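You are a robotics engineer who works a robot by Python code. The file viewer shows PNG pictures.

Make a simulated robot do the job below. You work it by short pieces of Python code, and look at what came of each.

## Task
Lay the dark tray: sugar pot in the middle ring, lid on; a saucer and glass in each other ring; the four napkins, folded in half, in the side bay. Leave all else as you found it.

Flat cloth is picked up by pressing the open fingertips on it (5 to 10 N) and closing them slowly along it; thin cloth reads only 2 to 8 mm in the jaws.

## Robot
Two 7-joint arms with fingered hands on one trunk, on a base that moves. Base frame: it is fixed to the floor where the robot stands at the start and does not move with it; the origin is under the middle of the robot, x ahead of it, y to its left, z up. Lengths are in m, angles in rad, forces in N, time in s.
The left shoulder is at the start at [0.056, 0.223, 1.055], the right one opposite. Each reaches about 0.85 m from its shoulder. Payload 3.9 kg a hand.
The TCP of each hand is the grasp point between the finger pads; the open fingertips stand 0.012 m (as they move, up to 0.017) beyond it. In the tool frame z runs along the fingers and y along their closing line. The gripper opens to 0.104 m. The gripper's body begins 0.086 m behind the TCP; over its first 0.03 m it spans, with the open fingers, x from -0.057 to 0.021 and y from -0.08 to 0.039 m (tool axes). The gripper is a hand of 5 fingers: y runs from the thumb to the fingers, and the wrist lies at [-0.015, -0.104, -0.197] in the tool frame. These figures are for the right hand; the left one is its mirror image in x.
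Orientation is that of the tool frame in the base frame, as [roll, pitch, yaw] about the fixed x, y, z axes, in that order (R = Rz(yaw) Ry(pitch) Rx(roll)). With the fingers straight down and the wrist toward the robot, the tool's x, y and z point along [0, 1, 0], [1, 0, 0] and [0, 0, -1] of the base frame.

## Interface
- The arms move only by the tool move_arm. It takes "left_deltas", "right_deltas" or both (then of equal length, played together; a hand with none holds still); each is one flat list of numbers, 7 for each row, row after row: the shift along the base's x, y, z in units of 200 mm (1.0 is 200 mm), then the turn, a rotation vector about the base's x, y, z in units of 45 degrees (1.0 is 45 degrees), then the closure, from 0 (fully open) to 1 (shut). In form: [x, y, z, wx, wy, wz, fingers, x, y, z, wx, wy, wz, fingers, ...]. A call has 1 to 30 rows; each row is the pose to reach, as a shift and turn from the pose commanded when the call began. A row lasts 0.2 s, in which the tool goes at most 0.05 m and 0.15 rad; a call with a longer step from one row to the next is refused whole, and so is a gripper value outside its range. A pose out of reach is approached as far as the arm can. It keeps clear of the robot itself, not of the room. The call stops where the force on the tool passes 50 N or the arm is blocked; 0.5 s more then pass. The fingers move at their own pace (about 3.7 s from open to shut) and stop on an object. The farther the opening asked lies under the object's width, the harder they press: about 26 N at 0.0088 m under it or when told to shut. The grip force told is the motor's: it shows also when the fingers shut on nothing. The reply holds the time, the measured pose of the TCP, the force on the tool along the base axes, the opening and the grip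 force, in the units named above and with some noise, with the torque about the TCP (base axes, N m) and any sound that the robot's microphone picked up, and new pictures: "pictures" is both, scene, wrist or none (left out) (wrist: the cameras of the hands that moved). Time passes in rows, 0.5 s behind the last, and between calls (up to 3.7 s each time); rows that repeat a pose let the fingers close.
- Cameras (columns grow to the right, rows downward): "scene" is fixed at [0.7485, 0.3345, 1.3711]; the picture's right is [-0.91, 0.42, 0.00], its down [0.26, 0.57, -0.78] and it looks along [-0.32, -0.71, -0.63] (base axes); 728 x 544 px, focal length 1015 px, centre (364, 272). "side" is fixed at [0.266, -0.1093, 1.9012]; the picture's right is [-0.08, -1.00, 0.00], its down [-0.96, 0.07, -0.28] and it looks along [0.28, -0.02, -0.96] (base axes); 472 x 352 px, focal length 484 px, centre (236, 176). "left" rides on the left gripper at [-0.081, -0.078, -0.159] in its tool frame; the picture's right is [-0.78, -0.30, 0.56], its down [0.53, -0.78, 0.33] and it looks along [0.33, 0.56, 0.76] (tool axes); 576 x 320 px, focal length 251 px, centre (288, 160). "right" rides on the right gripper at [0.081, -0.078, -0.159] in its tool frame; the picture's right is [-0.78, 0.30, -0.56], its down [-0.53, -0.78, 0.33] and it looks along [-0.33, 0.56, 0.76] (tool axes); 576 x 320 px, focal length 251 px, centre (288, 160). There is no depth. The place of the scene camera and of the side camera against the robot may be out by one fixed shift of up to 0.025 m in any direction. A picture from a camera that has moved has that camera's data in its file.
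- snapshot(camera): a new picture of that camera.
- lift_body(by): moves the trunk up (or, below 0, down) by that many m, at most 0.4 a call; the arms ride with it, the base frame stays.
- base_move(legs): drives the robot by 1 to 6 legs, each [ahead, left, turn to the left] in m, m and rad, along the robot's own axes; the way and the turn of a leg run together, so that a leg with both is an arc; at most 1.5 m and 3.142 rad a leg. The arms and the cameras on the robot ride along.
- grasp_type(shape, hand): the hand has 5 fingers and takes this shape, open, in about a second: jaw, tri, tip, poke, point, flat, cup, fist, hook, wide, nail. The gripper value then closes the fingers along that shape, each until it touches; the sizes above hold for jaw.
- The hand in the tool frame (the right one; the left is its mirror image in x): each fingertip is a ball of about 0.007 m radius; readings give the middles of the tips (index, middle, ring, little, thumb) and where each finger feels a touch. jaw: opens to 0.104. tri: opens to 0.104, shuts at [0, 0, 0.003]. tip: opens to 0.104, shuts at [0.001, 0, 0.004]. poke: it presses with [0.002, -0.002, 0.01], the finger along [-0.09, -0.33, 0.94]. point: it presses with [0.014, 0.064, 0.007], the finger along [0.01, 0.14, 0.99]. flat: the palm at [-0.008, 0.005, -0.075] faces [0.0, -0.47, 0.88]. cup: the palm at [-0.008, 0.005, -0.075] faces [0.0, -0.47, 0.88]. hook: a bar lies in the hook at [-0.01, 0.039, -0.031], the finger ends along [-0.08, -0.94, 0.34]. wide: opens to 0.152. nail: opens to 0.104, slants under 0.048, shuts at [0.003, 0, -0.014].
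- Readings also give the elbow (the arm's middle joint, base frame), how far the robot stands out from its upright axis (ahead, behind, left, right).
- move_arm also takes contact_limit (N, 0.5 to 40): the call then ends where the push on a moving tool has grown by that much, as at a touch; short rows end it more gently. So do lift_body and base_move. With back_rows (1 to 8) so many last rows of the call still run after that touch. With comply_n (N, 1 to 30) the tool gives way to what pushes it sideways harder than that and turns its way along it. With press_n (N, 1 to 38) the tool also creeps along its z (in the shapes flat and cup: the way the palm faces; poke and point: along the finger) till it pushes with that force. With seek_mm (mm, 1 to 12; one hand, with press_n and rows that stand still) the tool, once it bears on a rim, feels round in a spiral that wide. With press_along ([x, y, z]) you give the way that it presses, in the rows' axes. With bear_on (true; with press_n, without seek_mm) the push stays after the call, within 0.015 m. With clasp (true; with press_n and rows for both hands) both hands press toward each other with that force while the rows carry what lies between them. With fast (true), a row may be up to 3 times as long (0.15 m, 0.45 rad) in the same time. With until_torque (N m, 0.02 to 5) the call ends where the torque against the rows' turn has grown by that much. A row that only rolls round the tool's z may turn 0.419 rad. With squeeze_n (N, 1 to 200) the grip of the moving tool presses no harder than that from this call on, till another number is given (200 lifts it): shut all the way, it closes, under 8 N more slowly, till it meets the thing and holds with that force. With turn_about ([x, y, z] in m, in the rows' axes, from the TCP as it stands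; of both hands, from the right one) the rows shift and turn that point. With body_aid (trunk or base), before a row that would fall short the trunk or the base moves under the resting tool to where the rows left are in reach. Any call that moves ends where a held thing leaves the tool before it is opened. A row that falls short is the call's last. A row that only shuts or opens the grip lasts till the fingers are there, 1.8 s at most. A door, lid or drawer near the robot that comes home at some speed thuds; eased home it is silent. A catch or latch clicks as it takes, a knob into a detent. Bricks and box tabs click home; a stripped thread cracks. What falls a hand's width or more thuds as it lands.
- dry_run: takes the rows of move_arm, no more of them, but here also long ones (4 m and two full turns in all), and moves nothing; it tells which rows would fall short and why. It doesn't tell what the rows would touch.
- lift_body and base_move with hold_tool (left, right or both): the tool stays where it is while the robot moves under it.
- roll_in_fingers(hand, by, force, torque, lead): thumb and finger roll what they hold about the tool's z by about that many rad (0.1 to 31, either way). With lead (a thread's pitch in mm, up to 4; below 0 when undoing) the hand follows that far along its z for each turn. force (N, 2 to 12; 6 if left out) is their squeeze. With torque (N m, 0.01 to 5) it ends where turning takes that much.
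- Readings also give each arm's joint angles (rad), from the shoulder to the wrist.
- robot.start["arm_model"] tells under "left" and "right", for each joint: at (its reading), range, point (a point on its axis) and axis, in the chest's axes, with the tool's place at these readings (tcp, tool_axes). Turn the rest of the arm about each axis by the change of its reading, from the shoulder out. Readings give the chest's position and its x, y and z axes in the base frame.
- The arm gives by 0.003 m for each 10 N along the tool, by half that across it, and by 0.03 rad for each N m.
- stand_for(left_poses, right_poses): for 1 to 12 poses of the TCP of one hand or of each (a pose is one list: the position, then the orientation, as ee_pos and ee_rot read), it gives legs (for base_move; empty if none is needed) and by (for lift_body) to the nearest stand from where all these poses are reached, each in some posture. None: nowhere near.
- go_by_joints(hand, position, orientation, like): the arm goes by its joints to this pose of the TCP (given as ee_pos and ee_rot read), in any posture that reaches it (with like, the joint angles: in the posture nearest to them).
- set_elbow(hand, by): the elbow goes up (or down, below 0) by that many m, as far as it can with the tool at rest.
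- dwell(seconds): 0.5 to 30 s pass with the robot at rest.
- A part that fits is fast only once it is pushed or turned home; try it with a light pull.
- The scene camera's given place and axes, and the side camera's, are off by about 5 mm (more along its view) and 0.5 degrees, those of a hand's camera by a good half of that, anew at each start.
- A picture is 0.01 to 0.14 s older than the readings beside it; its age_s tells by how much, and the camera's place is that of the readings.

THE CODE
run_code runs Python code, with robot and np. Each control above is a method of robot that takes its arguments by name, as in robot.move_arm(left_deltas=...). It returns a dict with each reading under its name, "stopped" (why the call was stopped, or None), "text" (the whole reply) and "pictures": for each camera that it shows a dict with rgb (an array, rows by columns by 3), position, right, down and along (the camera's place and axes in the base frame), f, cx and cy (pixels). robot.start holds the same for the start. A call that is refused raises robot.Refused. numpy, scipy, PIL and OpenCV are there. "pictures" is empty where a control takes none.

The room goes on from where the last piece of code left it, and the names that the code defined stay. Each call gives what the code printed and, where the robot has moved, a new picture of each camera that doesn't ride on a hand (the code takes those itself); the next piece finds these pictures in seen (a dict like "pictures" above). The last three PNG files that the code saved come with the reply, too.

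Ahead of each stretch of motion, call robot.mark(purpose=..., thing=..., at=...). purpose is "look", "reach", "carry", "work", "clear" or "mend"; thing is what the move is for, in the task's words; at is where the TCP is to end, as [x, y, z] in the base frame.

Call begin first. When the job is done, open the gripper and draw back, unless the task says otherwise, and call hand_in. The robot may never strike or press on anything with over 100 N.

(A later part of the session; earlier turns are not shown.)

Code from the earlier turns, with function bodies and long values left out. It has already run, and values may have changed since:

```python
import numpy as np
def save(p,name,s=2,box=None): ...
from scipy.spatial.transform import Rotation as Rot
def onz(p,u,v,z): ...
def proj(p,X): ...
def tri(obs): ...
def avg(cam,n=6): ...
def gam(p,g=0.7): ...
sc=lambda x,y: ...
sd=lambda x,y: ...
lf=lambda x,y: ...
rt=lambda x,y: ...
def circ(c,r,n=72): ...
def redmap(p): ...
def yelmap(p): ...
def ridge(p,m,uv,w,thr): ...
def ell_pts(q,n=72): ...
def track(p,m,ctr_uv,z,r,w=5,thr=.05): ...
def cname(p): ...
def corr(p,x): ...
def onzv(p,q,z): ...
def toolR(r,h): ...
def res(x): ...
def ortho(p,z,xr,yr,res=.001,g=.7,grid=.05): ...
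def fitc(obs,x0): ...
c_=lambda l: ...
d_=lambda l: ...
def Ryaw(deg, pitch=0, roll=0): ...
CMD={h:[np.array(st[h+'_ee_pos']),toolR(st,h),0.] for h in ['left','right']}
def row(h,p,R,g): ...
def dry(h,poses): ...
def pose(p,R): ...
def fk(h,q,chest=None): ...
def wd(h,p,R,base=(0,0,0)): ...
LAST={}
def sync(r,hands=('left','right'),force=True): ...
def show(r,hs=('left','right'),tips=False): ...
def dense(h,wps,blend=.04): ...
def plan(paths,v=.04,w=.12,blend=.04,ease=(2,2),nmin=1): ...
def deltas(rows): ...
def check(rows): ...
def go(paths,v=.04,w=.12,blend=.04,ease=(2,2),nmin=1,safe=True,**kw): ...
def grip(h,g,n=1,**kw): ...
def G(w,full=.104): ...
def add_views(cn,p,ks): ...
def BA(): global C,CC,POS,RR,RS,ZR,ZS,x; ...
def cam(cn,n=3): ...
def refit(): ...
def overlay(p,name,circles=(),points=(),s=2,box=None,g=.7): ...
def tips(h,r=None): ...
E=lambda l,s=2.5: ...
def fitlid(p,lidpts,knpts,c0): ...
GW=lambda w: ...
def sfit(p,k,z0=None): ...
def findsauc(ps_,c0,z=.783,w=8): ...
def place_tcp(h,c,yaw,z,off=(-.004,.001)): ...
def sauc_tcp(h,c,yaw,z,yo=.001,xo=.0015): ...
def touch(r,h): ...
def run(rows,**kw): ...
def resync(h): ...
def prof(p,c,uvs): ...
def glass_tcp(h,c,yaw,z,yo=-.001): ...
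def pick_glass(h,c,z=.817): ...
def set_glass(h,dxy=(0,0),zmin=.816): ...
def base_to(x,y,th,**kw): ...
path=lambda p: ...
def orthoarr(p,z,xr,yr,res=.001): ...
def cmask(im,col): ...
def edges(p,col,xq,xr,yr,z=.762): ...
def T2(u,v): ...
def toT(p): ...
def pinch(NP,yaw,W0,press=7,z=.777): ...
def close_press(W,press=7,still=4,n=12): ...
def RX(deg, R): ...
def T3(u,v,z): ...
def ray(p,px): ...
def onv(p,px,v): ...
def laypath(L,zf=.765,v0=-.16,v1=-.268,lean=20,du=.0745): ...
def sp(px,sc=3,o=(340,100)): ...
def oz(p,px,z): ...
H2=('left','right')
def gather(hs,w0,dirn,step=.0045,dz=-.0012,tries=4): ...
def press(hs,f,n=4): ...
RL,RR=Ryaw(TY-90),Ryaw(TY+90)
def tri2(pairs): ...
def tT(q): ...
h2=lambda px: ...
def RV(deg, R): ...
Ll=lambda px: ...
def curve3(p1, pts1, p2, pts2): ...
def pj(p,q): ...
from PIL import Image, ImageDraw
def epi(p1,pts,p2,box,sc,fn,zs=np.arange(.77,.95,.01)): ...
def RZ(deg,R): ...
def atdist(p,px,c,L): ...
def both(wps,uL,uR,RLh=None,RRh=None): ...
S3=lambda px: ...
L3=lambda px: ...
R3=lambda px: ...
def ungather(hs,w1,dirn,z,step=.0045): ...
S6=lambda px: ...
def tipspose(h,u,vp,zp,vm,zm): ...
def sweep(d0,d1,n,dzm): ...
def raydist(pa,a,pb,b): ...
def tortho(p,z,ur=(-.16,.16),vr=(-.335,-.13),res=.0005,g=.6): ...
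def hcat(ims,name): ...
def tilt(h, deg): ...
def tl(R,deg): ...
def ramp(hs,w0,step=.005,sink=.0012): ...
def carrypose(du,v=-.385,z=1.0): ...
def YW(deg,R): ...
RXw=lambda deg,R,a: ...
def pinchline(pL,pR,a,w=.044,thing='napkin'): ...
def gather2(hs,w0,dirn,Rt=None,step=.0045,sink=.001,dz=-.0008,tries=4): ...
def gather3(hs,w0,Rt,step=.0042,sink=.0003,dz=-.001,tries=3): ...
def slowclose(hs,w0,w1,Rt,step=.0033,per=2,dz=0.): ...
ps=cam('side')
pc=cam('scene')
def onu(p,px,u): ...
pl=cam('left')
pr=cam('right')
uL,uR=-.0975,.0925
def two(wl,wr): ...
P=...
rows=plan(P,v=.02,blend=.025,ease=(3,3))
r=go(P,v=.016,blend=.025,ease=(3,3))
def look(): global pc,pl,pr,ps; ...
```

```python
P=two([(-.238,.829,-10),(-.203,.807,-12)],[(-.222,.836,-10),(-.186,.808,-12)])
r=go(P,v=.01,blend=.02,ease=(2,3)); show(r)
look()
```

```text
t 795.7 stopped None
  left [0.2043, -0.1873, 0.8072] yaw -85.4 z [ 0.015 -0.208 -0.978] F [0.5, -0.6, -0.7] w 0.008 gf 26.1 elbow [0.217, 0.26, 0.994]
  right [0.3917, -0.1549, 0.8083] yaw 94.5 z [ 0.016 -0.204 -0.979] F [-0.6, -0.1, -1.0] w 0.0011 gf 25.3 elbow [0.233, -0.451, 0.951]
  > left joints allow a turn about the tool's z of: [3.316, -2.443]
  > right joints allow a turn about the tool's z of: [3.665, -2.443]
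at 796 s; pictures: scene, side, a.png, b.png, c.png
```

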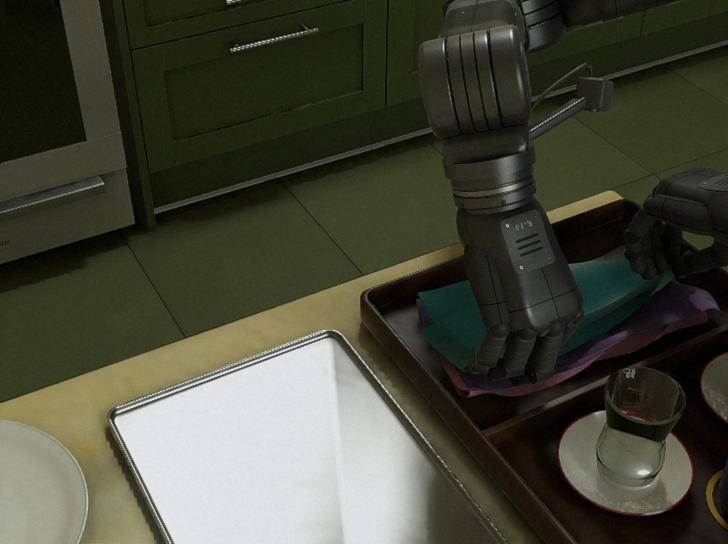

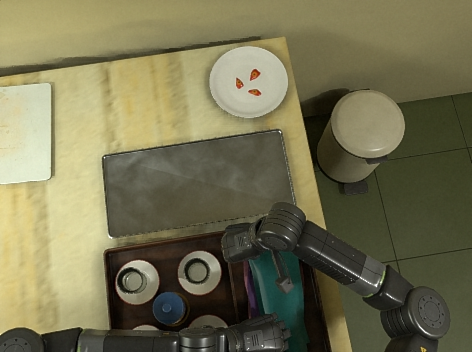

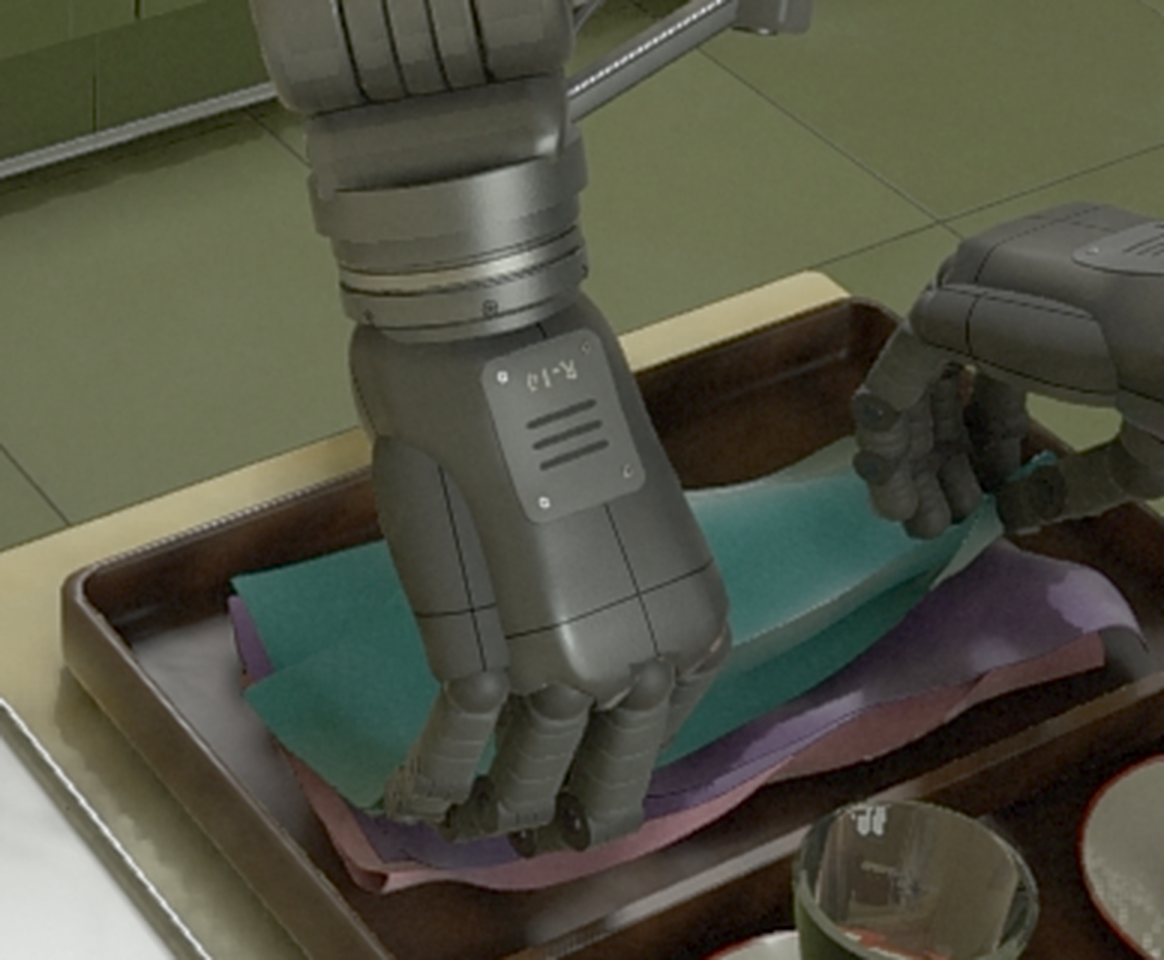

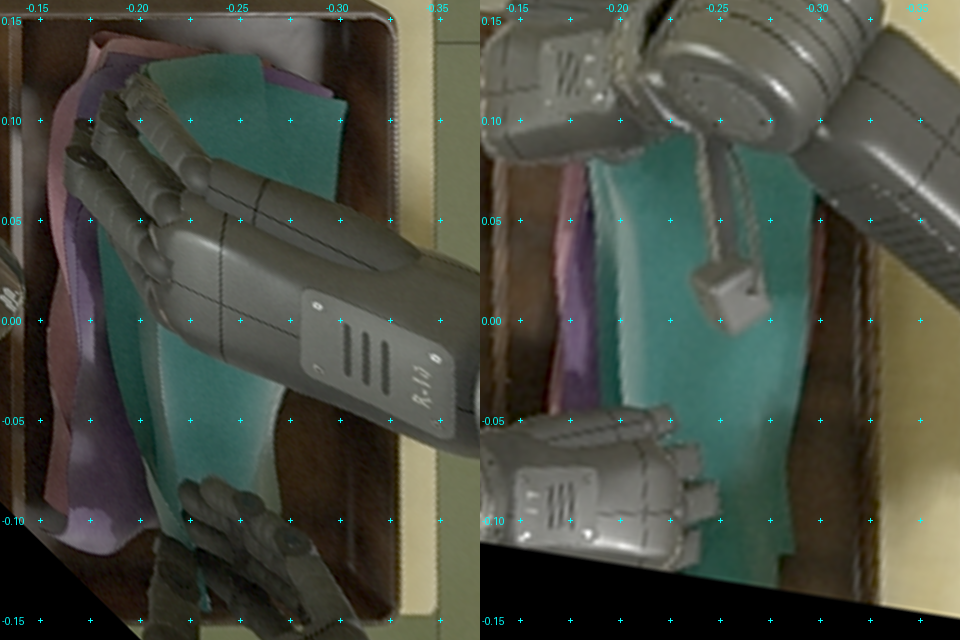

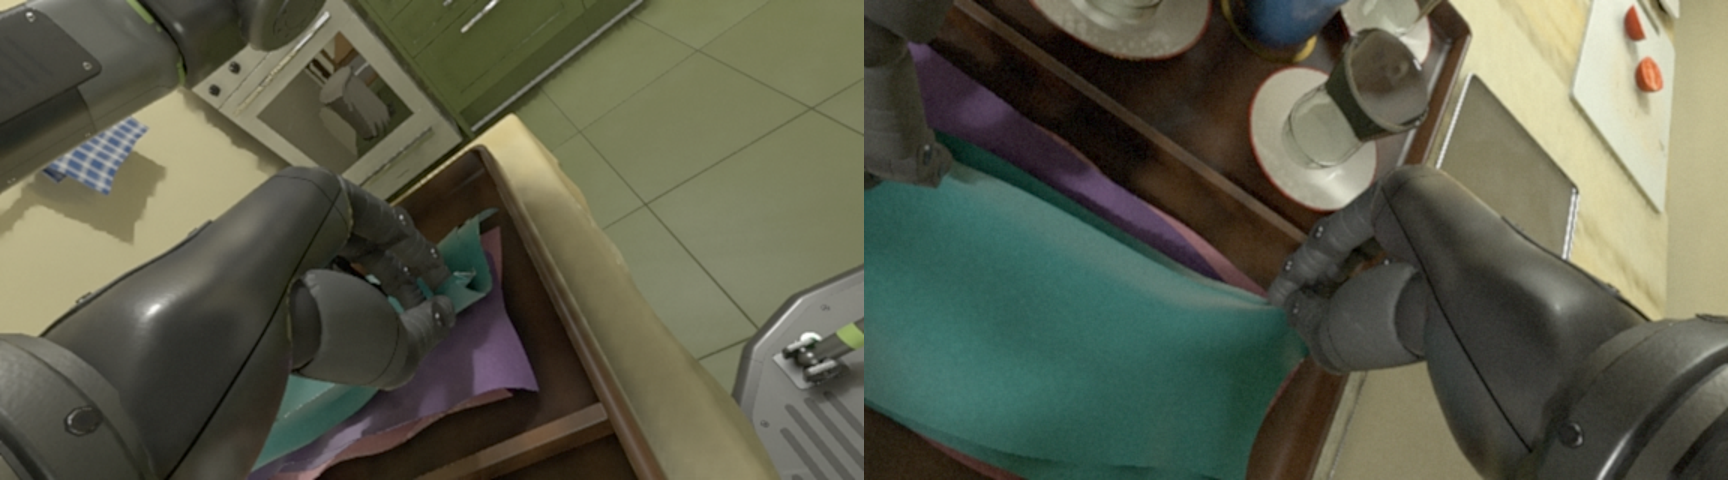

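```python
robot.mark(purpose='clear',thing='teal napkin',at=[float(x) for x in T3(uR,-.20,.87)])
rows={h:[(CMD[h][0]+[0,.0002*(i+1),-.0004*(i+1)],CMD[h][1],G(.005+.005*i)) for i in range(5)] for h in H2}
r=run(rows); show(r,tips=True)
P=two([(-.193,.822,-7,G(.028)),(-.193,.85,-3,G(.03)),(-.20,.885,0,G(.03))],[(-.183,.825,-8,G(.028)),(-.186,.85,-3,G(.03)),(-.20,.885,0,G(.03))])
r=go(P,v=.012,blend=.015,ease=(2,2)); show(r)
look()
```

```text
t 798.3 stopped None
  left [0.2045, -0.1859, 0.8052] yaw -85.4 z [ 0.015 -0.208 -0.978] F [-0.2, -0.9, -0.5] w 0.0251 gf 0.0 elbow [0.216, 0.261, 0.993]
   tips [[-0.0061, 0.02, 0.0038], [0.0109, 0.02, 0.0034], [0.0267, 0.0204, 0.0002], [0.0426, 0.022, -0.0115], [0.0002, -0.02, 0.0033]]
  right [0.3922, -0.1539, 0.8058] yaw 94.5 z [ 0.016 -0.204 -0.979] F [-0.5, 0.0, -0.9] w 0.0266 gf 0.1 elbow [0.233, -0.45, 0.95]
   tips [[0.0063, 0.0203, 0.0044], [-0.0108, 0.0202, 0.0041], [-0.029, 0.0198, 0.0002], [-0.0431, 0.022, -0.011], [0.0002, -0.02, 0.0037]]
  > left joints allow a turn about the tool's z of: [3.316, -2.443]
  > right joints allow a turn about the tool's z of: [3.665, -2.443]
t 800.6 stopped None
  left [0.2037, -0.1844, 0.8851] yaw -85.3 z [ 0.002  0.002 -1.   ] F [-0.2, -0.7, -0.5] w 0.03 gf 0.0 elbow [0.235, 0.223, 1.08]
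  right [0.3931, -0.1687, 0.8857] yaw 94.6 z [-0.002 -0.002 -1.   ] F [-0.3, 0.1, -0.7] w 0.0312 gf 0.1 elbow [0.225, -0.475, 0.966]
  > left joints allow a turn about the tool's z of: [2.793, -2.618]
  > right joints allow a turn about the tool's z of: [3.491, -2.269]
at 801 s; pictures: scene, side, a.png, b.png, c.png
```

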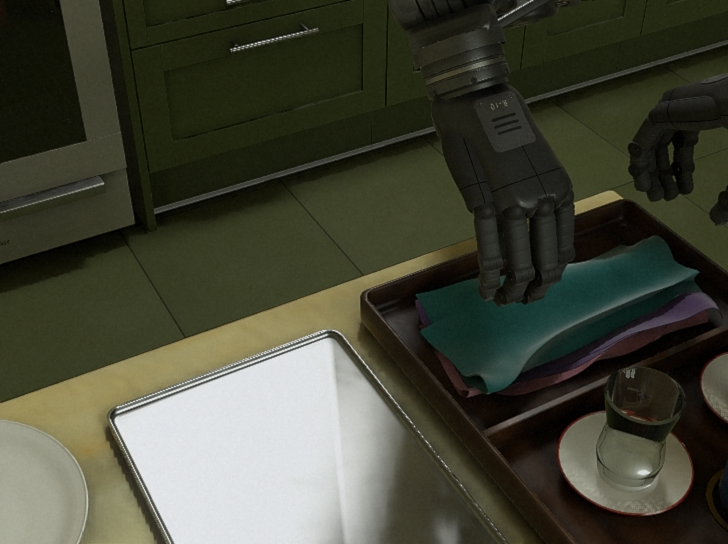

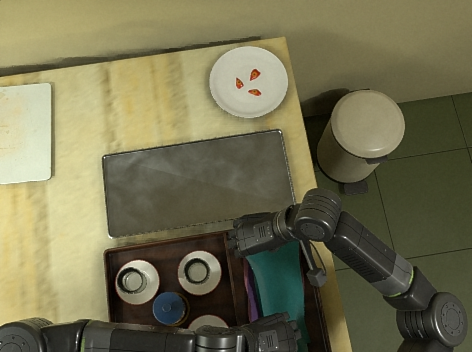

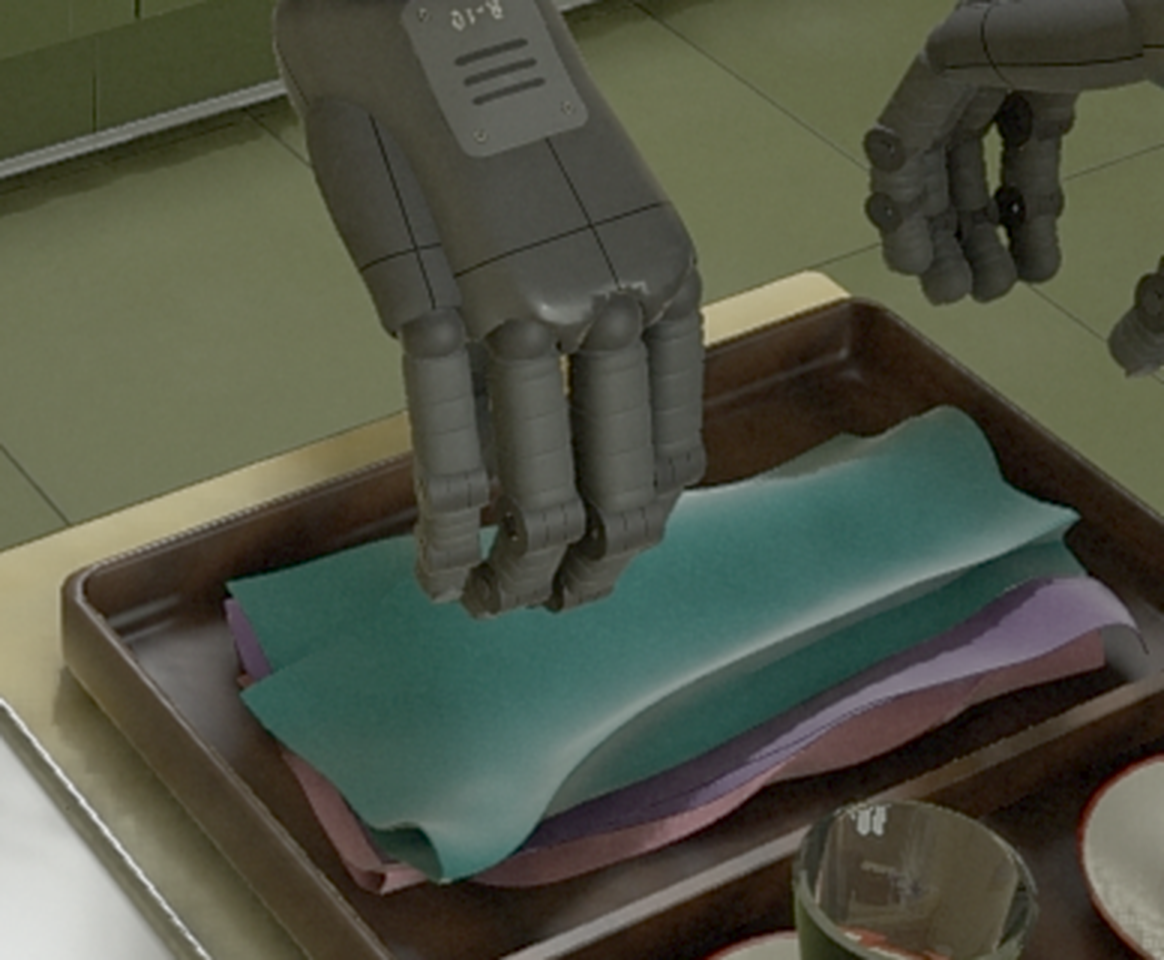

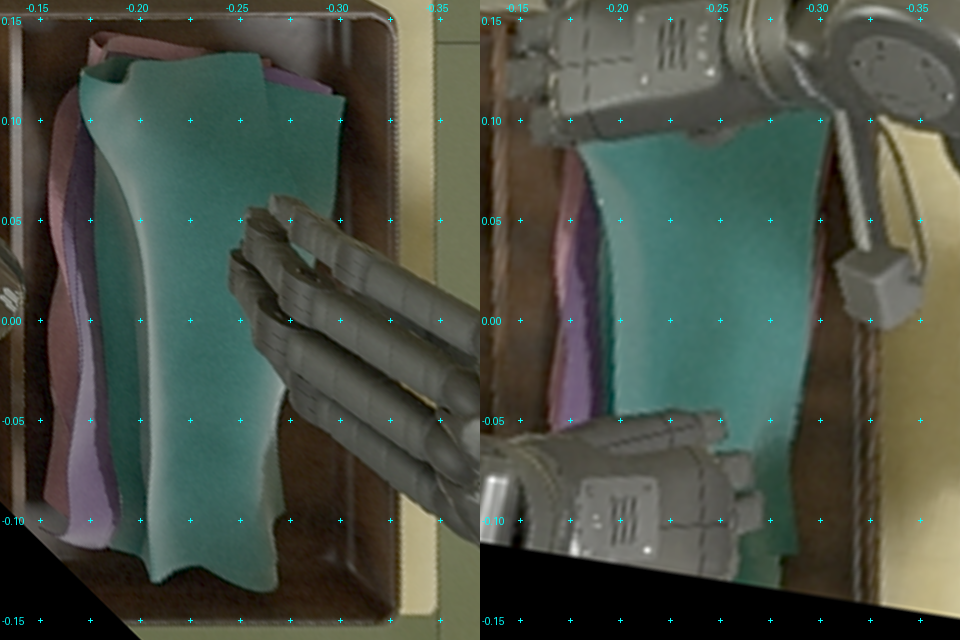

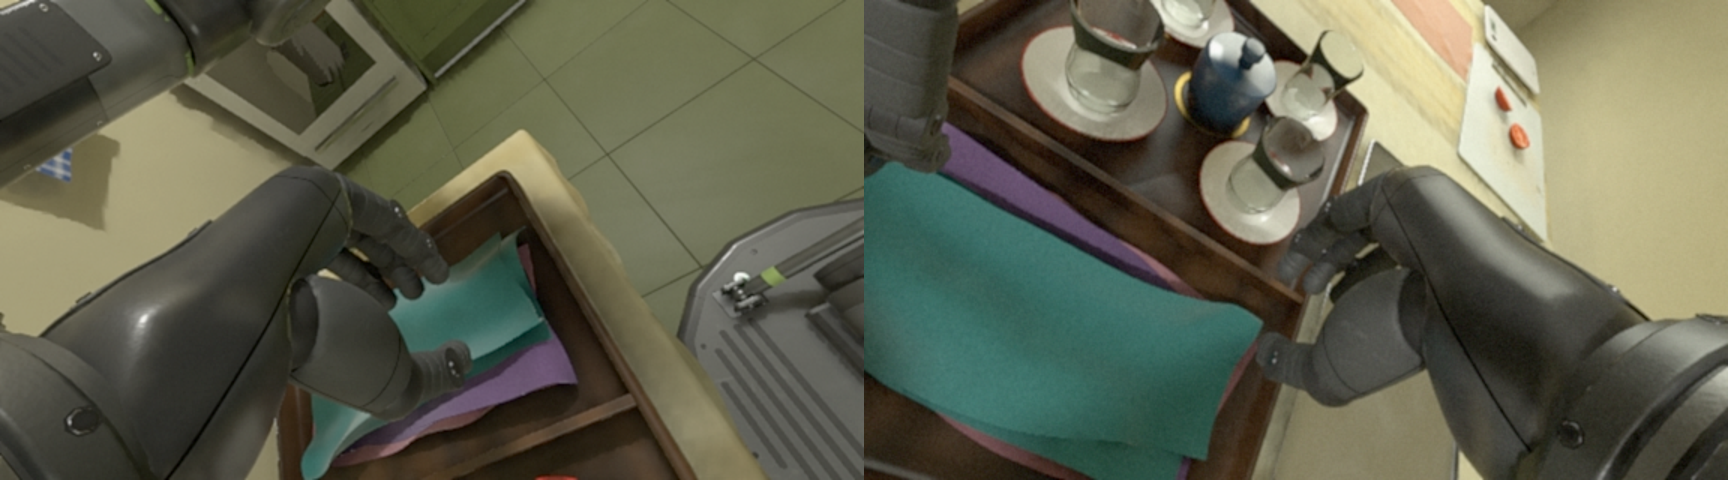

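```python
save(gam(pl,.6),'a.png',7,(280,130,400,290)); save(gam(pr,.6),'b.png',4,(0,140,300,320)); save(gam(pc,.6),'c.png',7,(590,215,728,340))
q=tri2([(pc,sp((242,692))),(pr,(227.3,305.3))]); print(q)
for z in (.78,.79,.80): print(z,tT(oz(pc,sp((228,582)),z)).round(3))
```

```text
(array([ 0.42974836, -0.23841463,  0.77630511]), array([0.0008, 0.0008]))
0.78 [ 0.104 -0.313  0.78 ]
0.79 [ 0.111 -0.303  0.79 ]
0.8 [ 0.117 -0.293  0.8  ]
at 801 s; pictures: a.png, b.png, c.png
```

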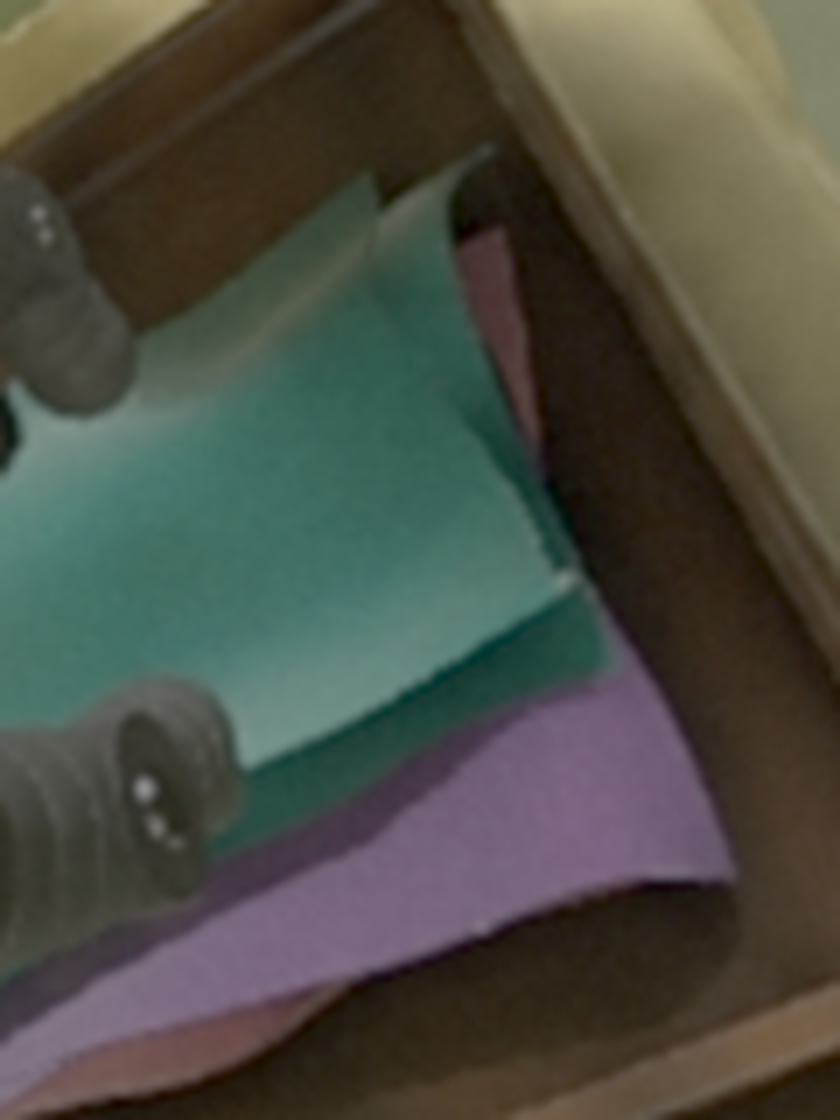

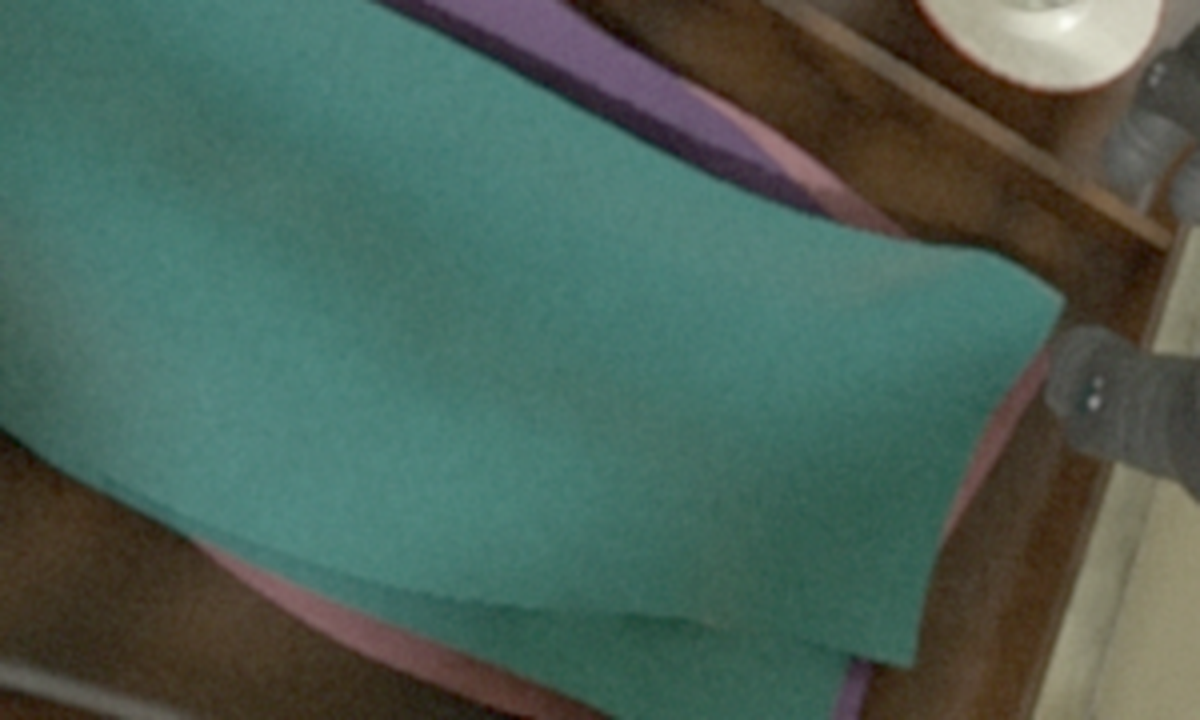

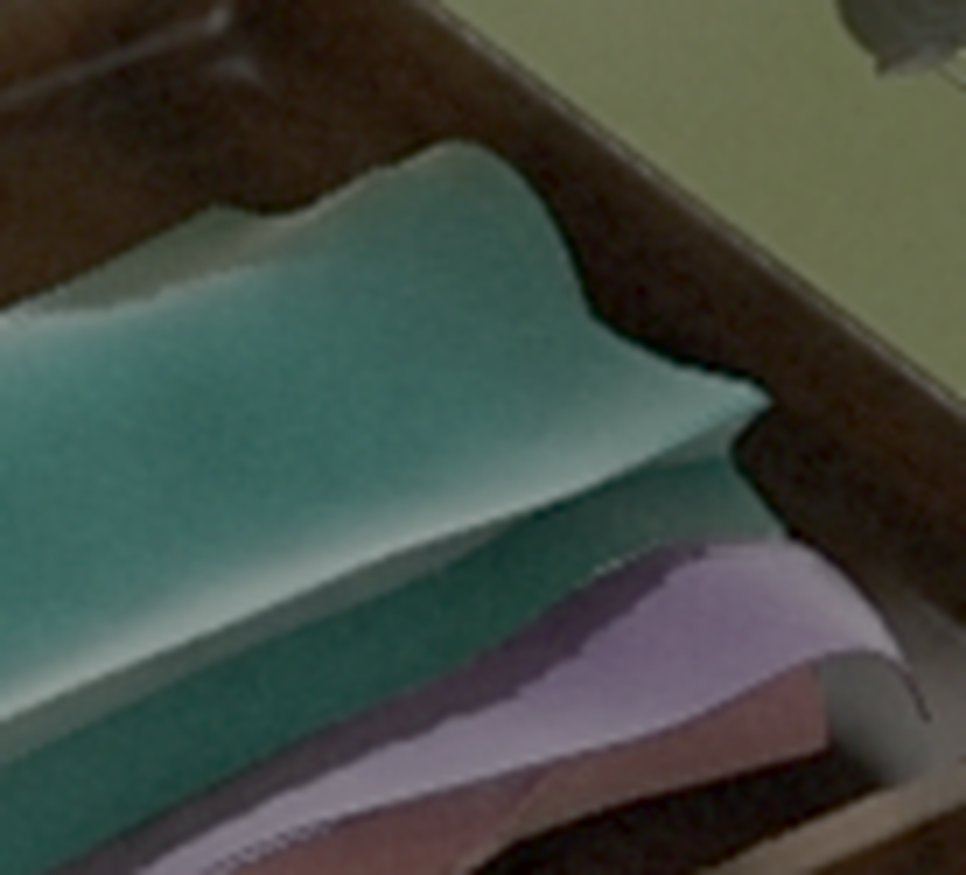

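```python
for h in H2: resync(h)
robot.mark(purpose='work',thing='teal napkin',at=[float(x) for x in T3(.08,-.264,.79)])
r=go({'right':[(T3(.088,-.232,.83),RR,G(.01)),(T3(.088,-.236,.802),RR,G(.008))]},v=.02,blend=.02,ease=(2,3)); print(r['right_ft_force'])
p=CMD['right'][0].copy()
r=run({'right':[(p-[0,0,.002*(i+1)],RR,G(.008)) for i in range(10)]},contact_limit=.9); show(r,['right'],tips=True)
look()
```

```text
[-0.7, -0.1, -1.0]
t 805.5 stopped stopped in row 10 (right hand): the force on the tool changed by as much as was asked; the commanded pose now lies on the row's line, as far along as the tool got
  right [0.3912, -0.2055, 0.7826] yaw 94.6 z [-0.002 -0.002 -1.   ] F [-0.2, 0.2, -0.7] w 0.0072 gf 0.0 elbow [0.188, -0.502, 0.926]
   tips [[0.0061, 0.0111, 0.0041], [-0.0106, 0.0108, 0.0042], [-0.0282, 0.0116, 0.0018], [-0.0433, 0.0142, -0.0115], [-0.0004, -0.0115, 0.0028]]
  > right joints allow a turn about the tool's z of: [1.396, -2.443]
  > stopped in row 10 (right hand): the force on the tool changed by as much as was asked; the commanded pose now lies on the row's line, as far along as the tool got
at 806 s; pictures: scene, side, a.png, b.png, c.png
```

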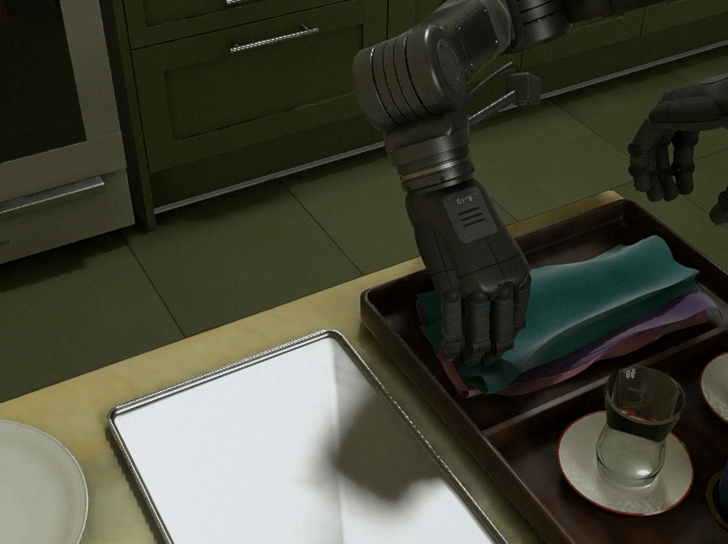

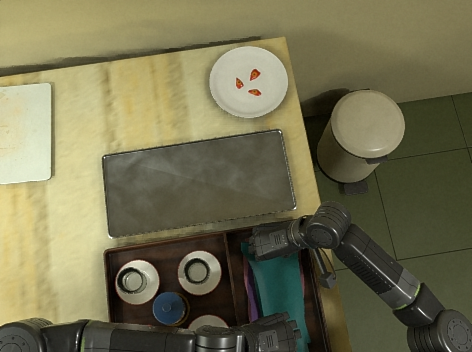

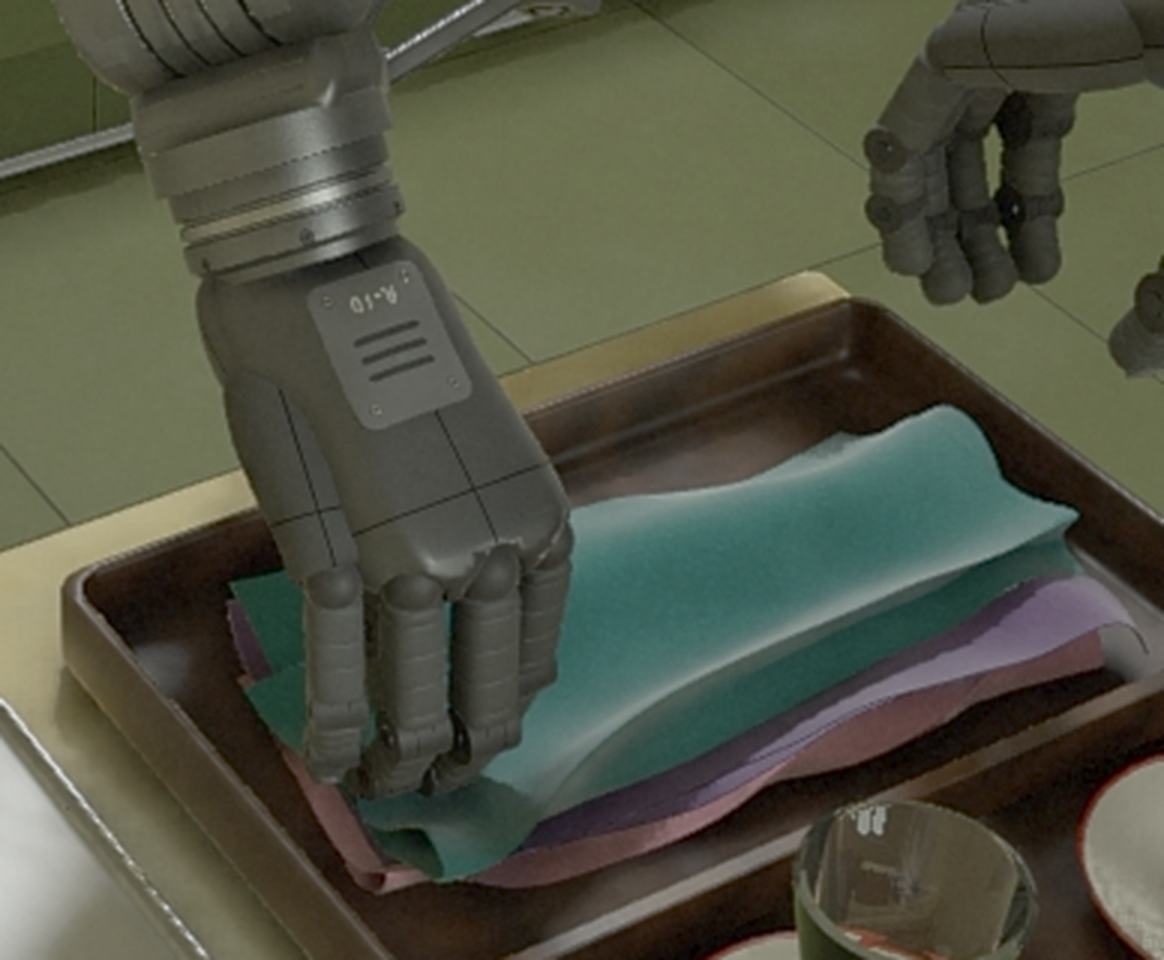

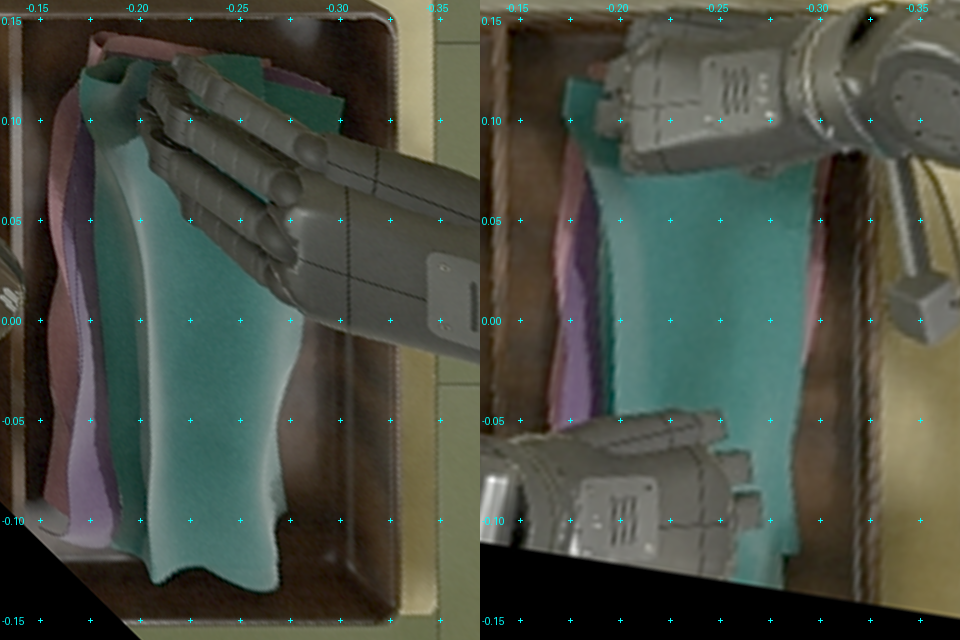

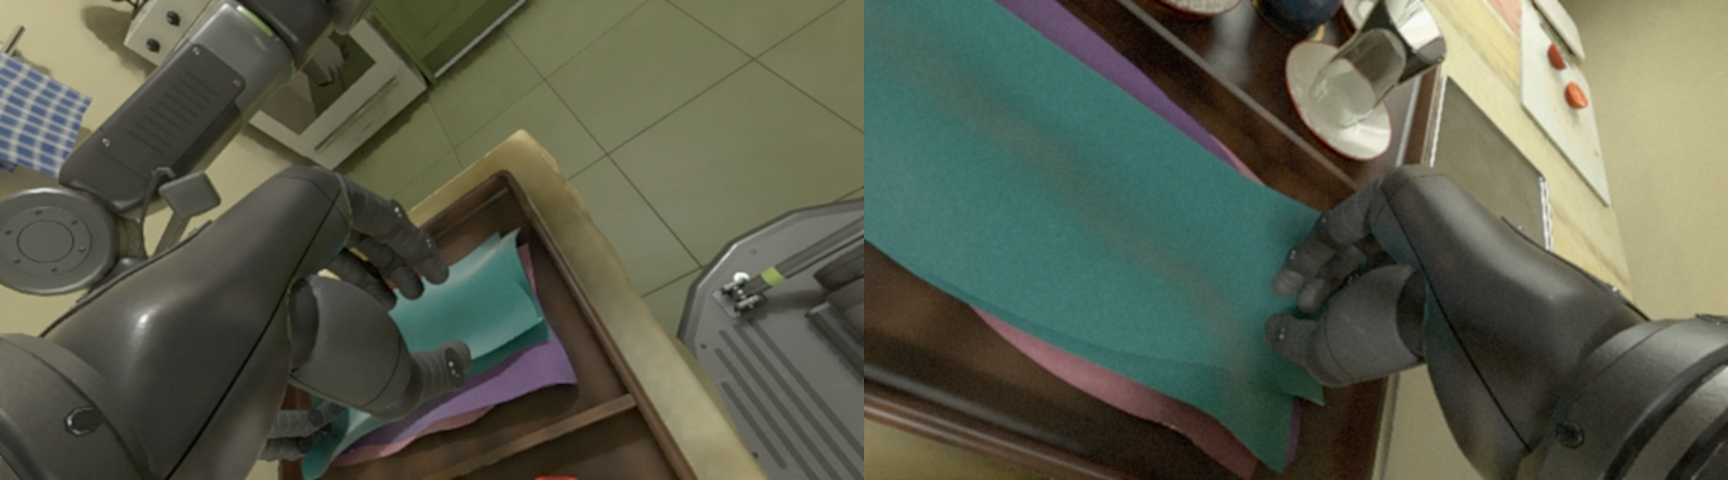

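```python
p=CMD['right'][0].copy(); d=T3(-.006,-.024,0)-T3(0,0,0)
r=go({'right':[(p+d,RR,G(.008))]},v=.004,ease=(2,2)); show(r,['right'])
look()
```

```text
t 807.6 stopped None
  right [0.3874, -0.2298, 0.7822] yaw 94.6 z [-0.002 -0.002 -1.   ] F [-0.4, 0.8, -0.5] w 0.0072 gf 0.1 elbow [0.176, -0.518, 0.928]
  > right joints allow a turn about the tool's z of: [1.571, -2.443]
at 808 s; pictures: scene, side, a.png, b.png, c.png
```

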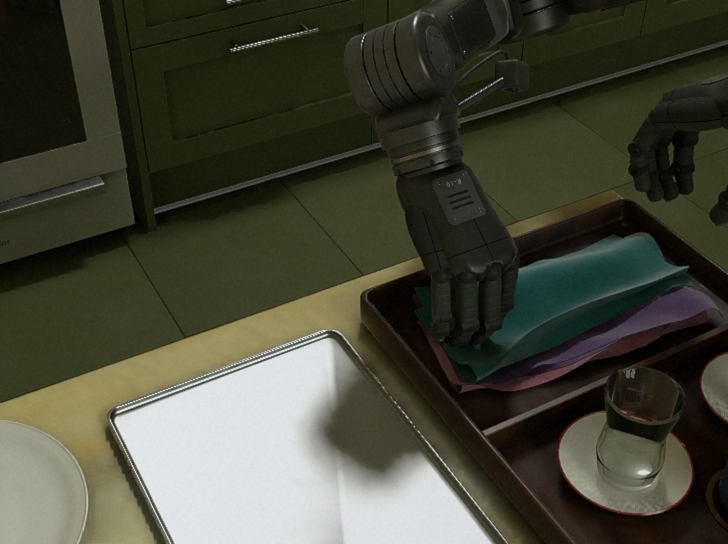

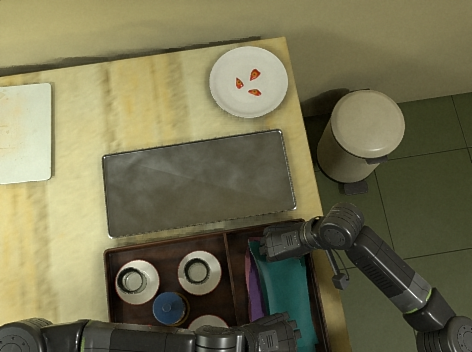

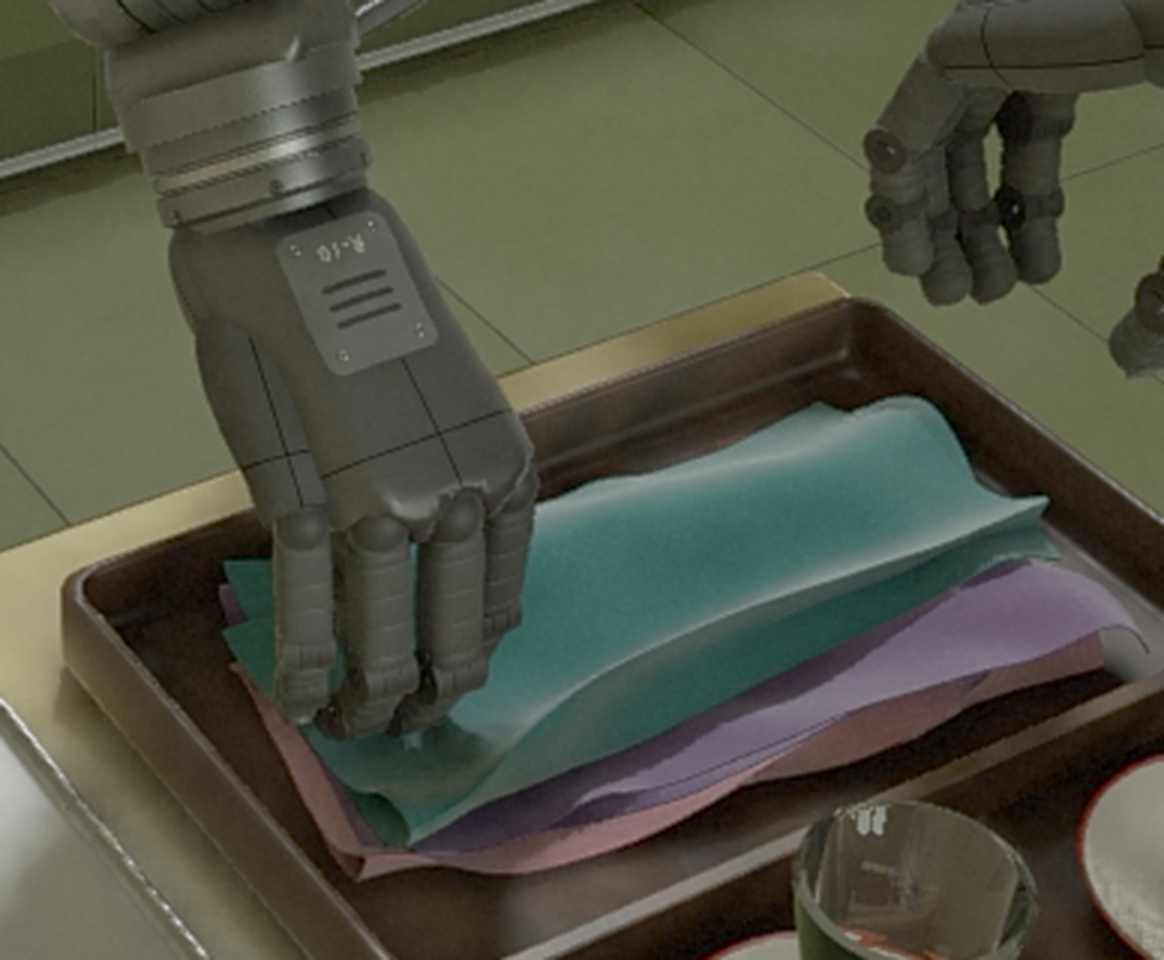

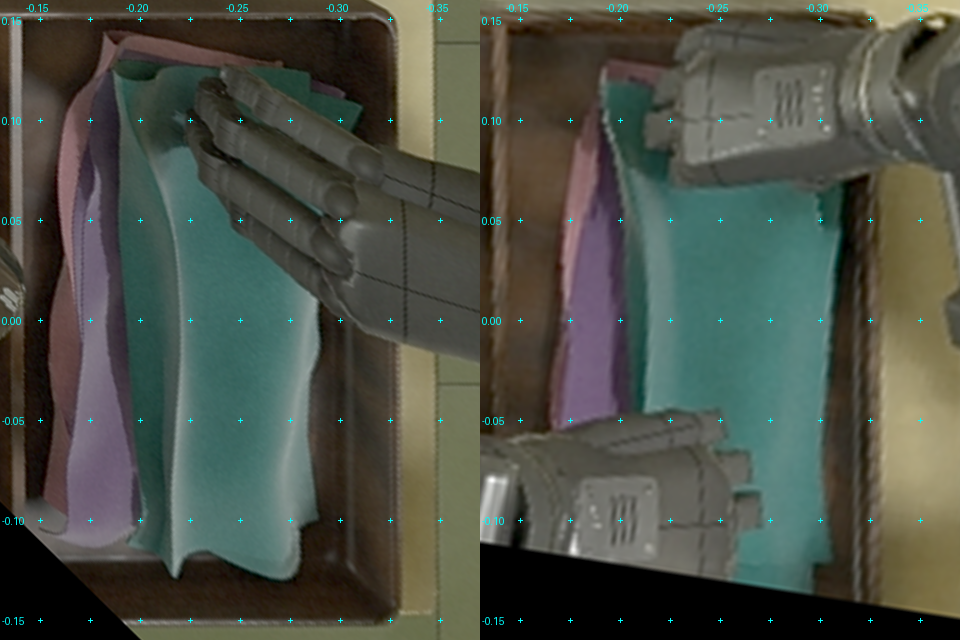

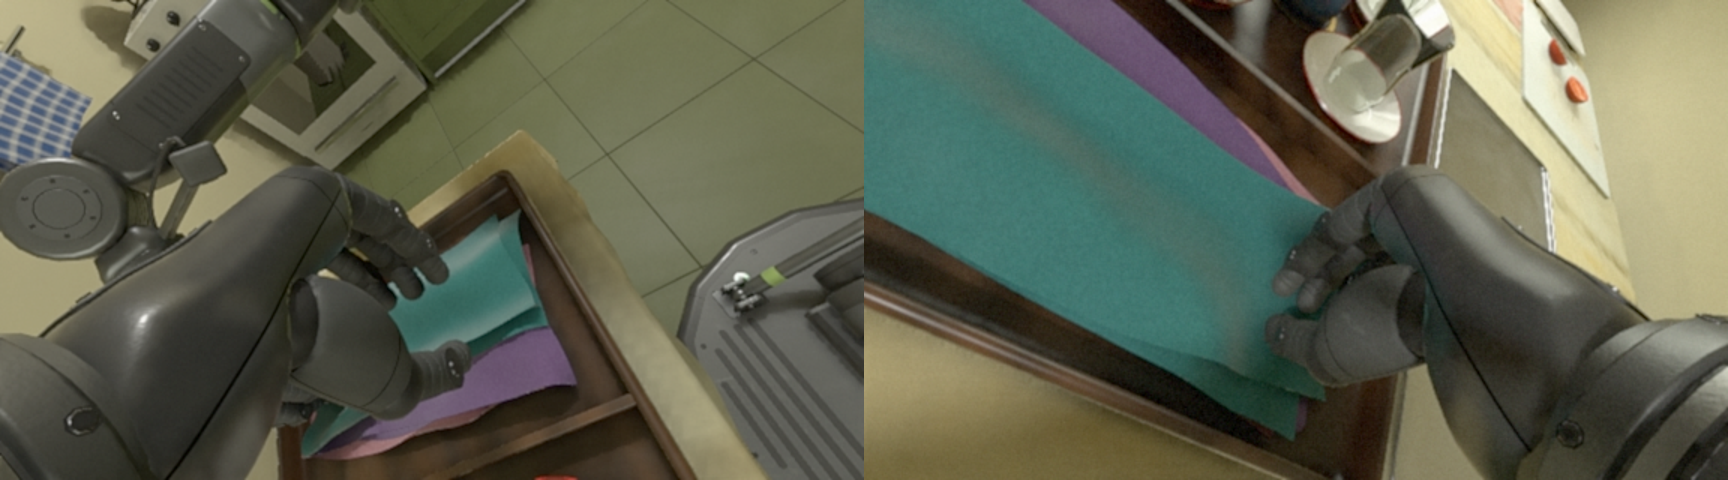

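```python
OB=(-.055,.62,.076)
def relpose(p,R,frm):
    b=LAST['r']['robot x, y, heading']; Rz_=Rot.from_euler('z',b[2]-frm[2]).as_matrix()
    return Rz_@(np.array(p)-np.r_[frm[:2],0])+np.r_[b[:2],0],Rz_@R
oL,oR=np.array([.370,.6405,.95]),np.array([.556,.646,.95])
Rl,Rr=Ryaw(-88),Ryaw(92)
print(wd('left',np.r_[oL[:2],.772],Rl,OB),wd('right',np.r_[oR[:2],.772],Rr,OB))
robot.mark(purpose='clear',thing='teal napkin',at=[float(x) for x in T3(.08,-.26,.90)])
tL,tR=relpose(oL,Rl,OB),relpose(oR,Rr,OB)
P={'right':[(CMD['right'][0]+[0,0,.03],RR,G(.008)),(CMD['right'][0]+[.01,.02,.15],RR,G(.04)),(tR[0],tR[1],G(.06))],
   'left':[(CMD['left'][0]+[.02,.01,.06],RL,G(.045)),(tL[0],tL[1],G(.06))]}
r=go(P,v=.03,blend=.04,ease=(4,3)); show(r)
ps=cam('side'); pc=cam('scene'); pl=cam('left'); pr=cam('right')
save(gam(pc,.6),'a.png',3,(340,100,728,420)); save(gam(pr,.6),'b.png',2); save(gam(pl,.6),'c.png',2)
```

```text
0.419 0.581
t 812.4 stopped None
  left [0.3083, -0.072, 0.9497] yaw -87.7 z [-0.004 -0.001 -1.   ] F [-0.3, -0.9, -0.3] w 0.0578 gf 0.0 elbow [0.2, 0.303, 1.078]
  right [0.4953, -0.0678, 0.9495] yaw 92.2 z [-0.  0. -1.] F [-0.6, -0.1, -0.7] w 0.0597 gf 0.1 elbow [0.281, -0.336, 1.039]
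  > left joints allow a turn about the tool's z of: [2.618, -3.491]
  > right joints allow a turn about the tool's z of: [2.967, -0.349]
at 812 s; pictures: scene, side, a.png, b.png, c.png
```

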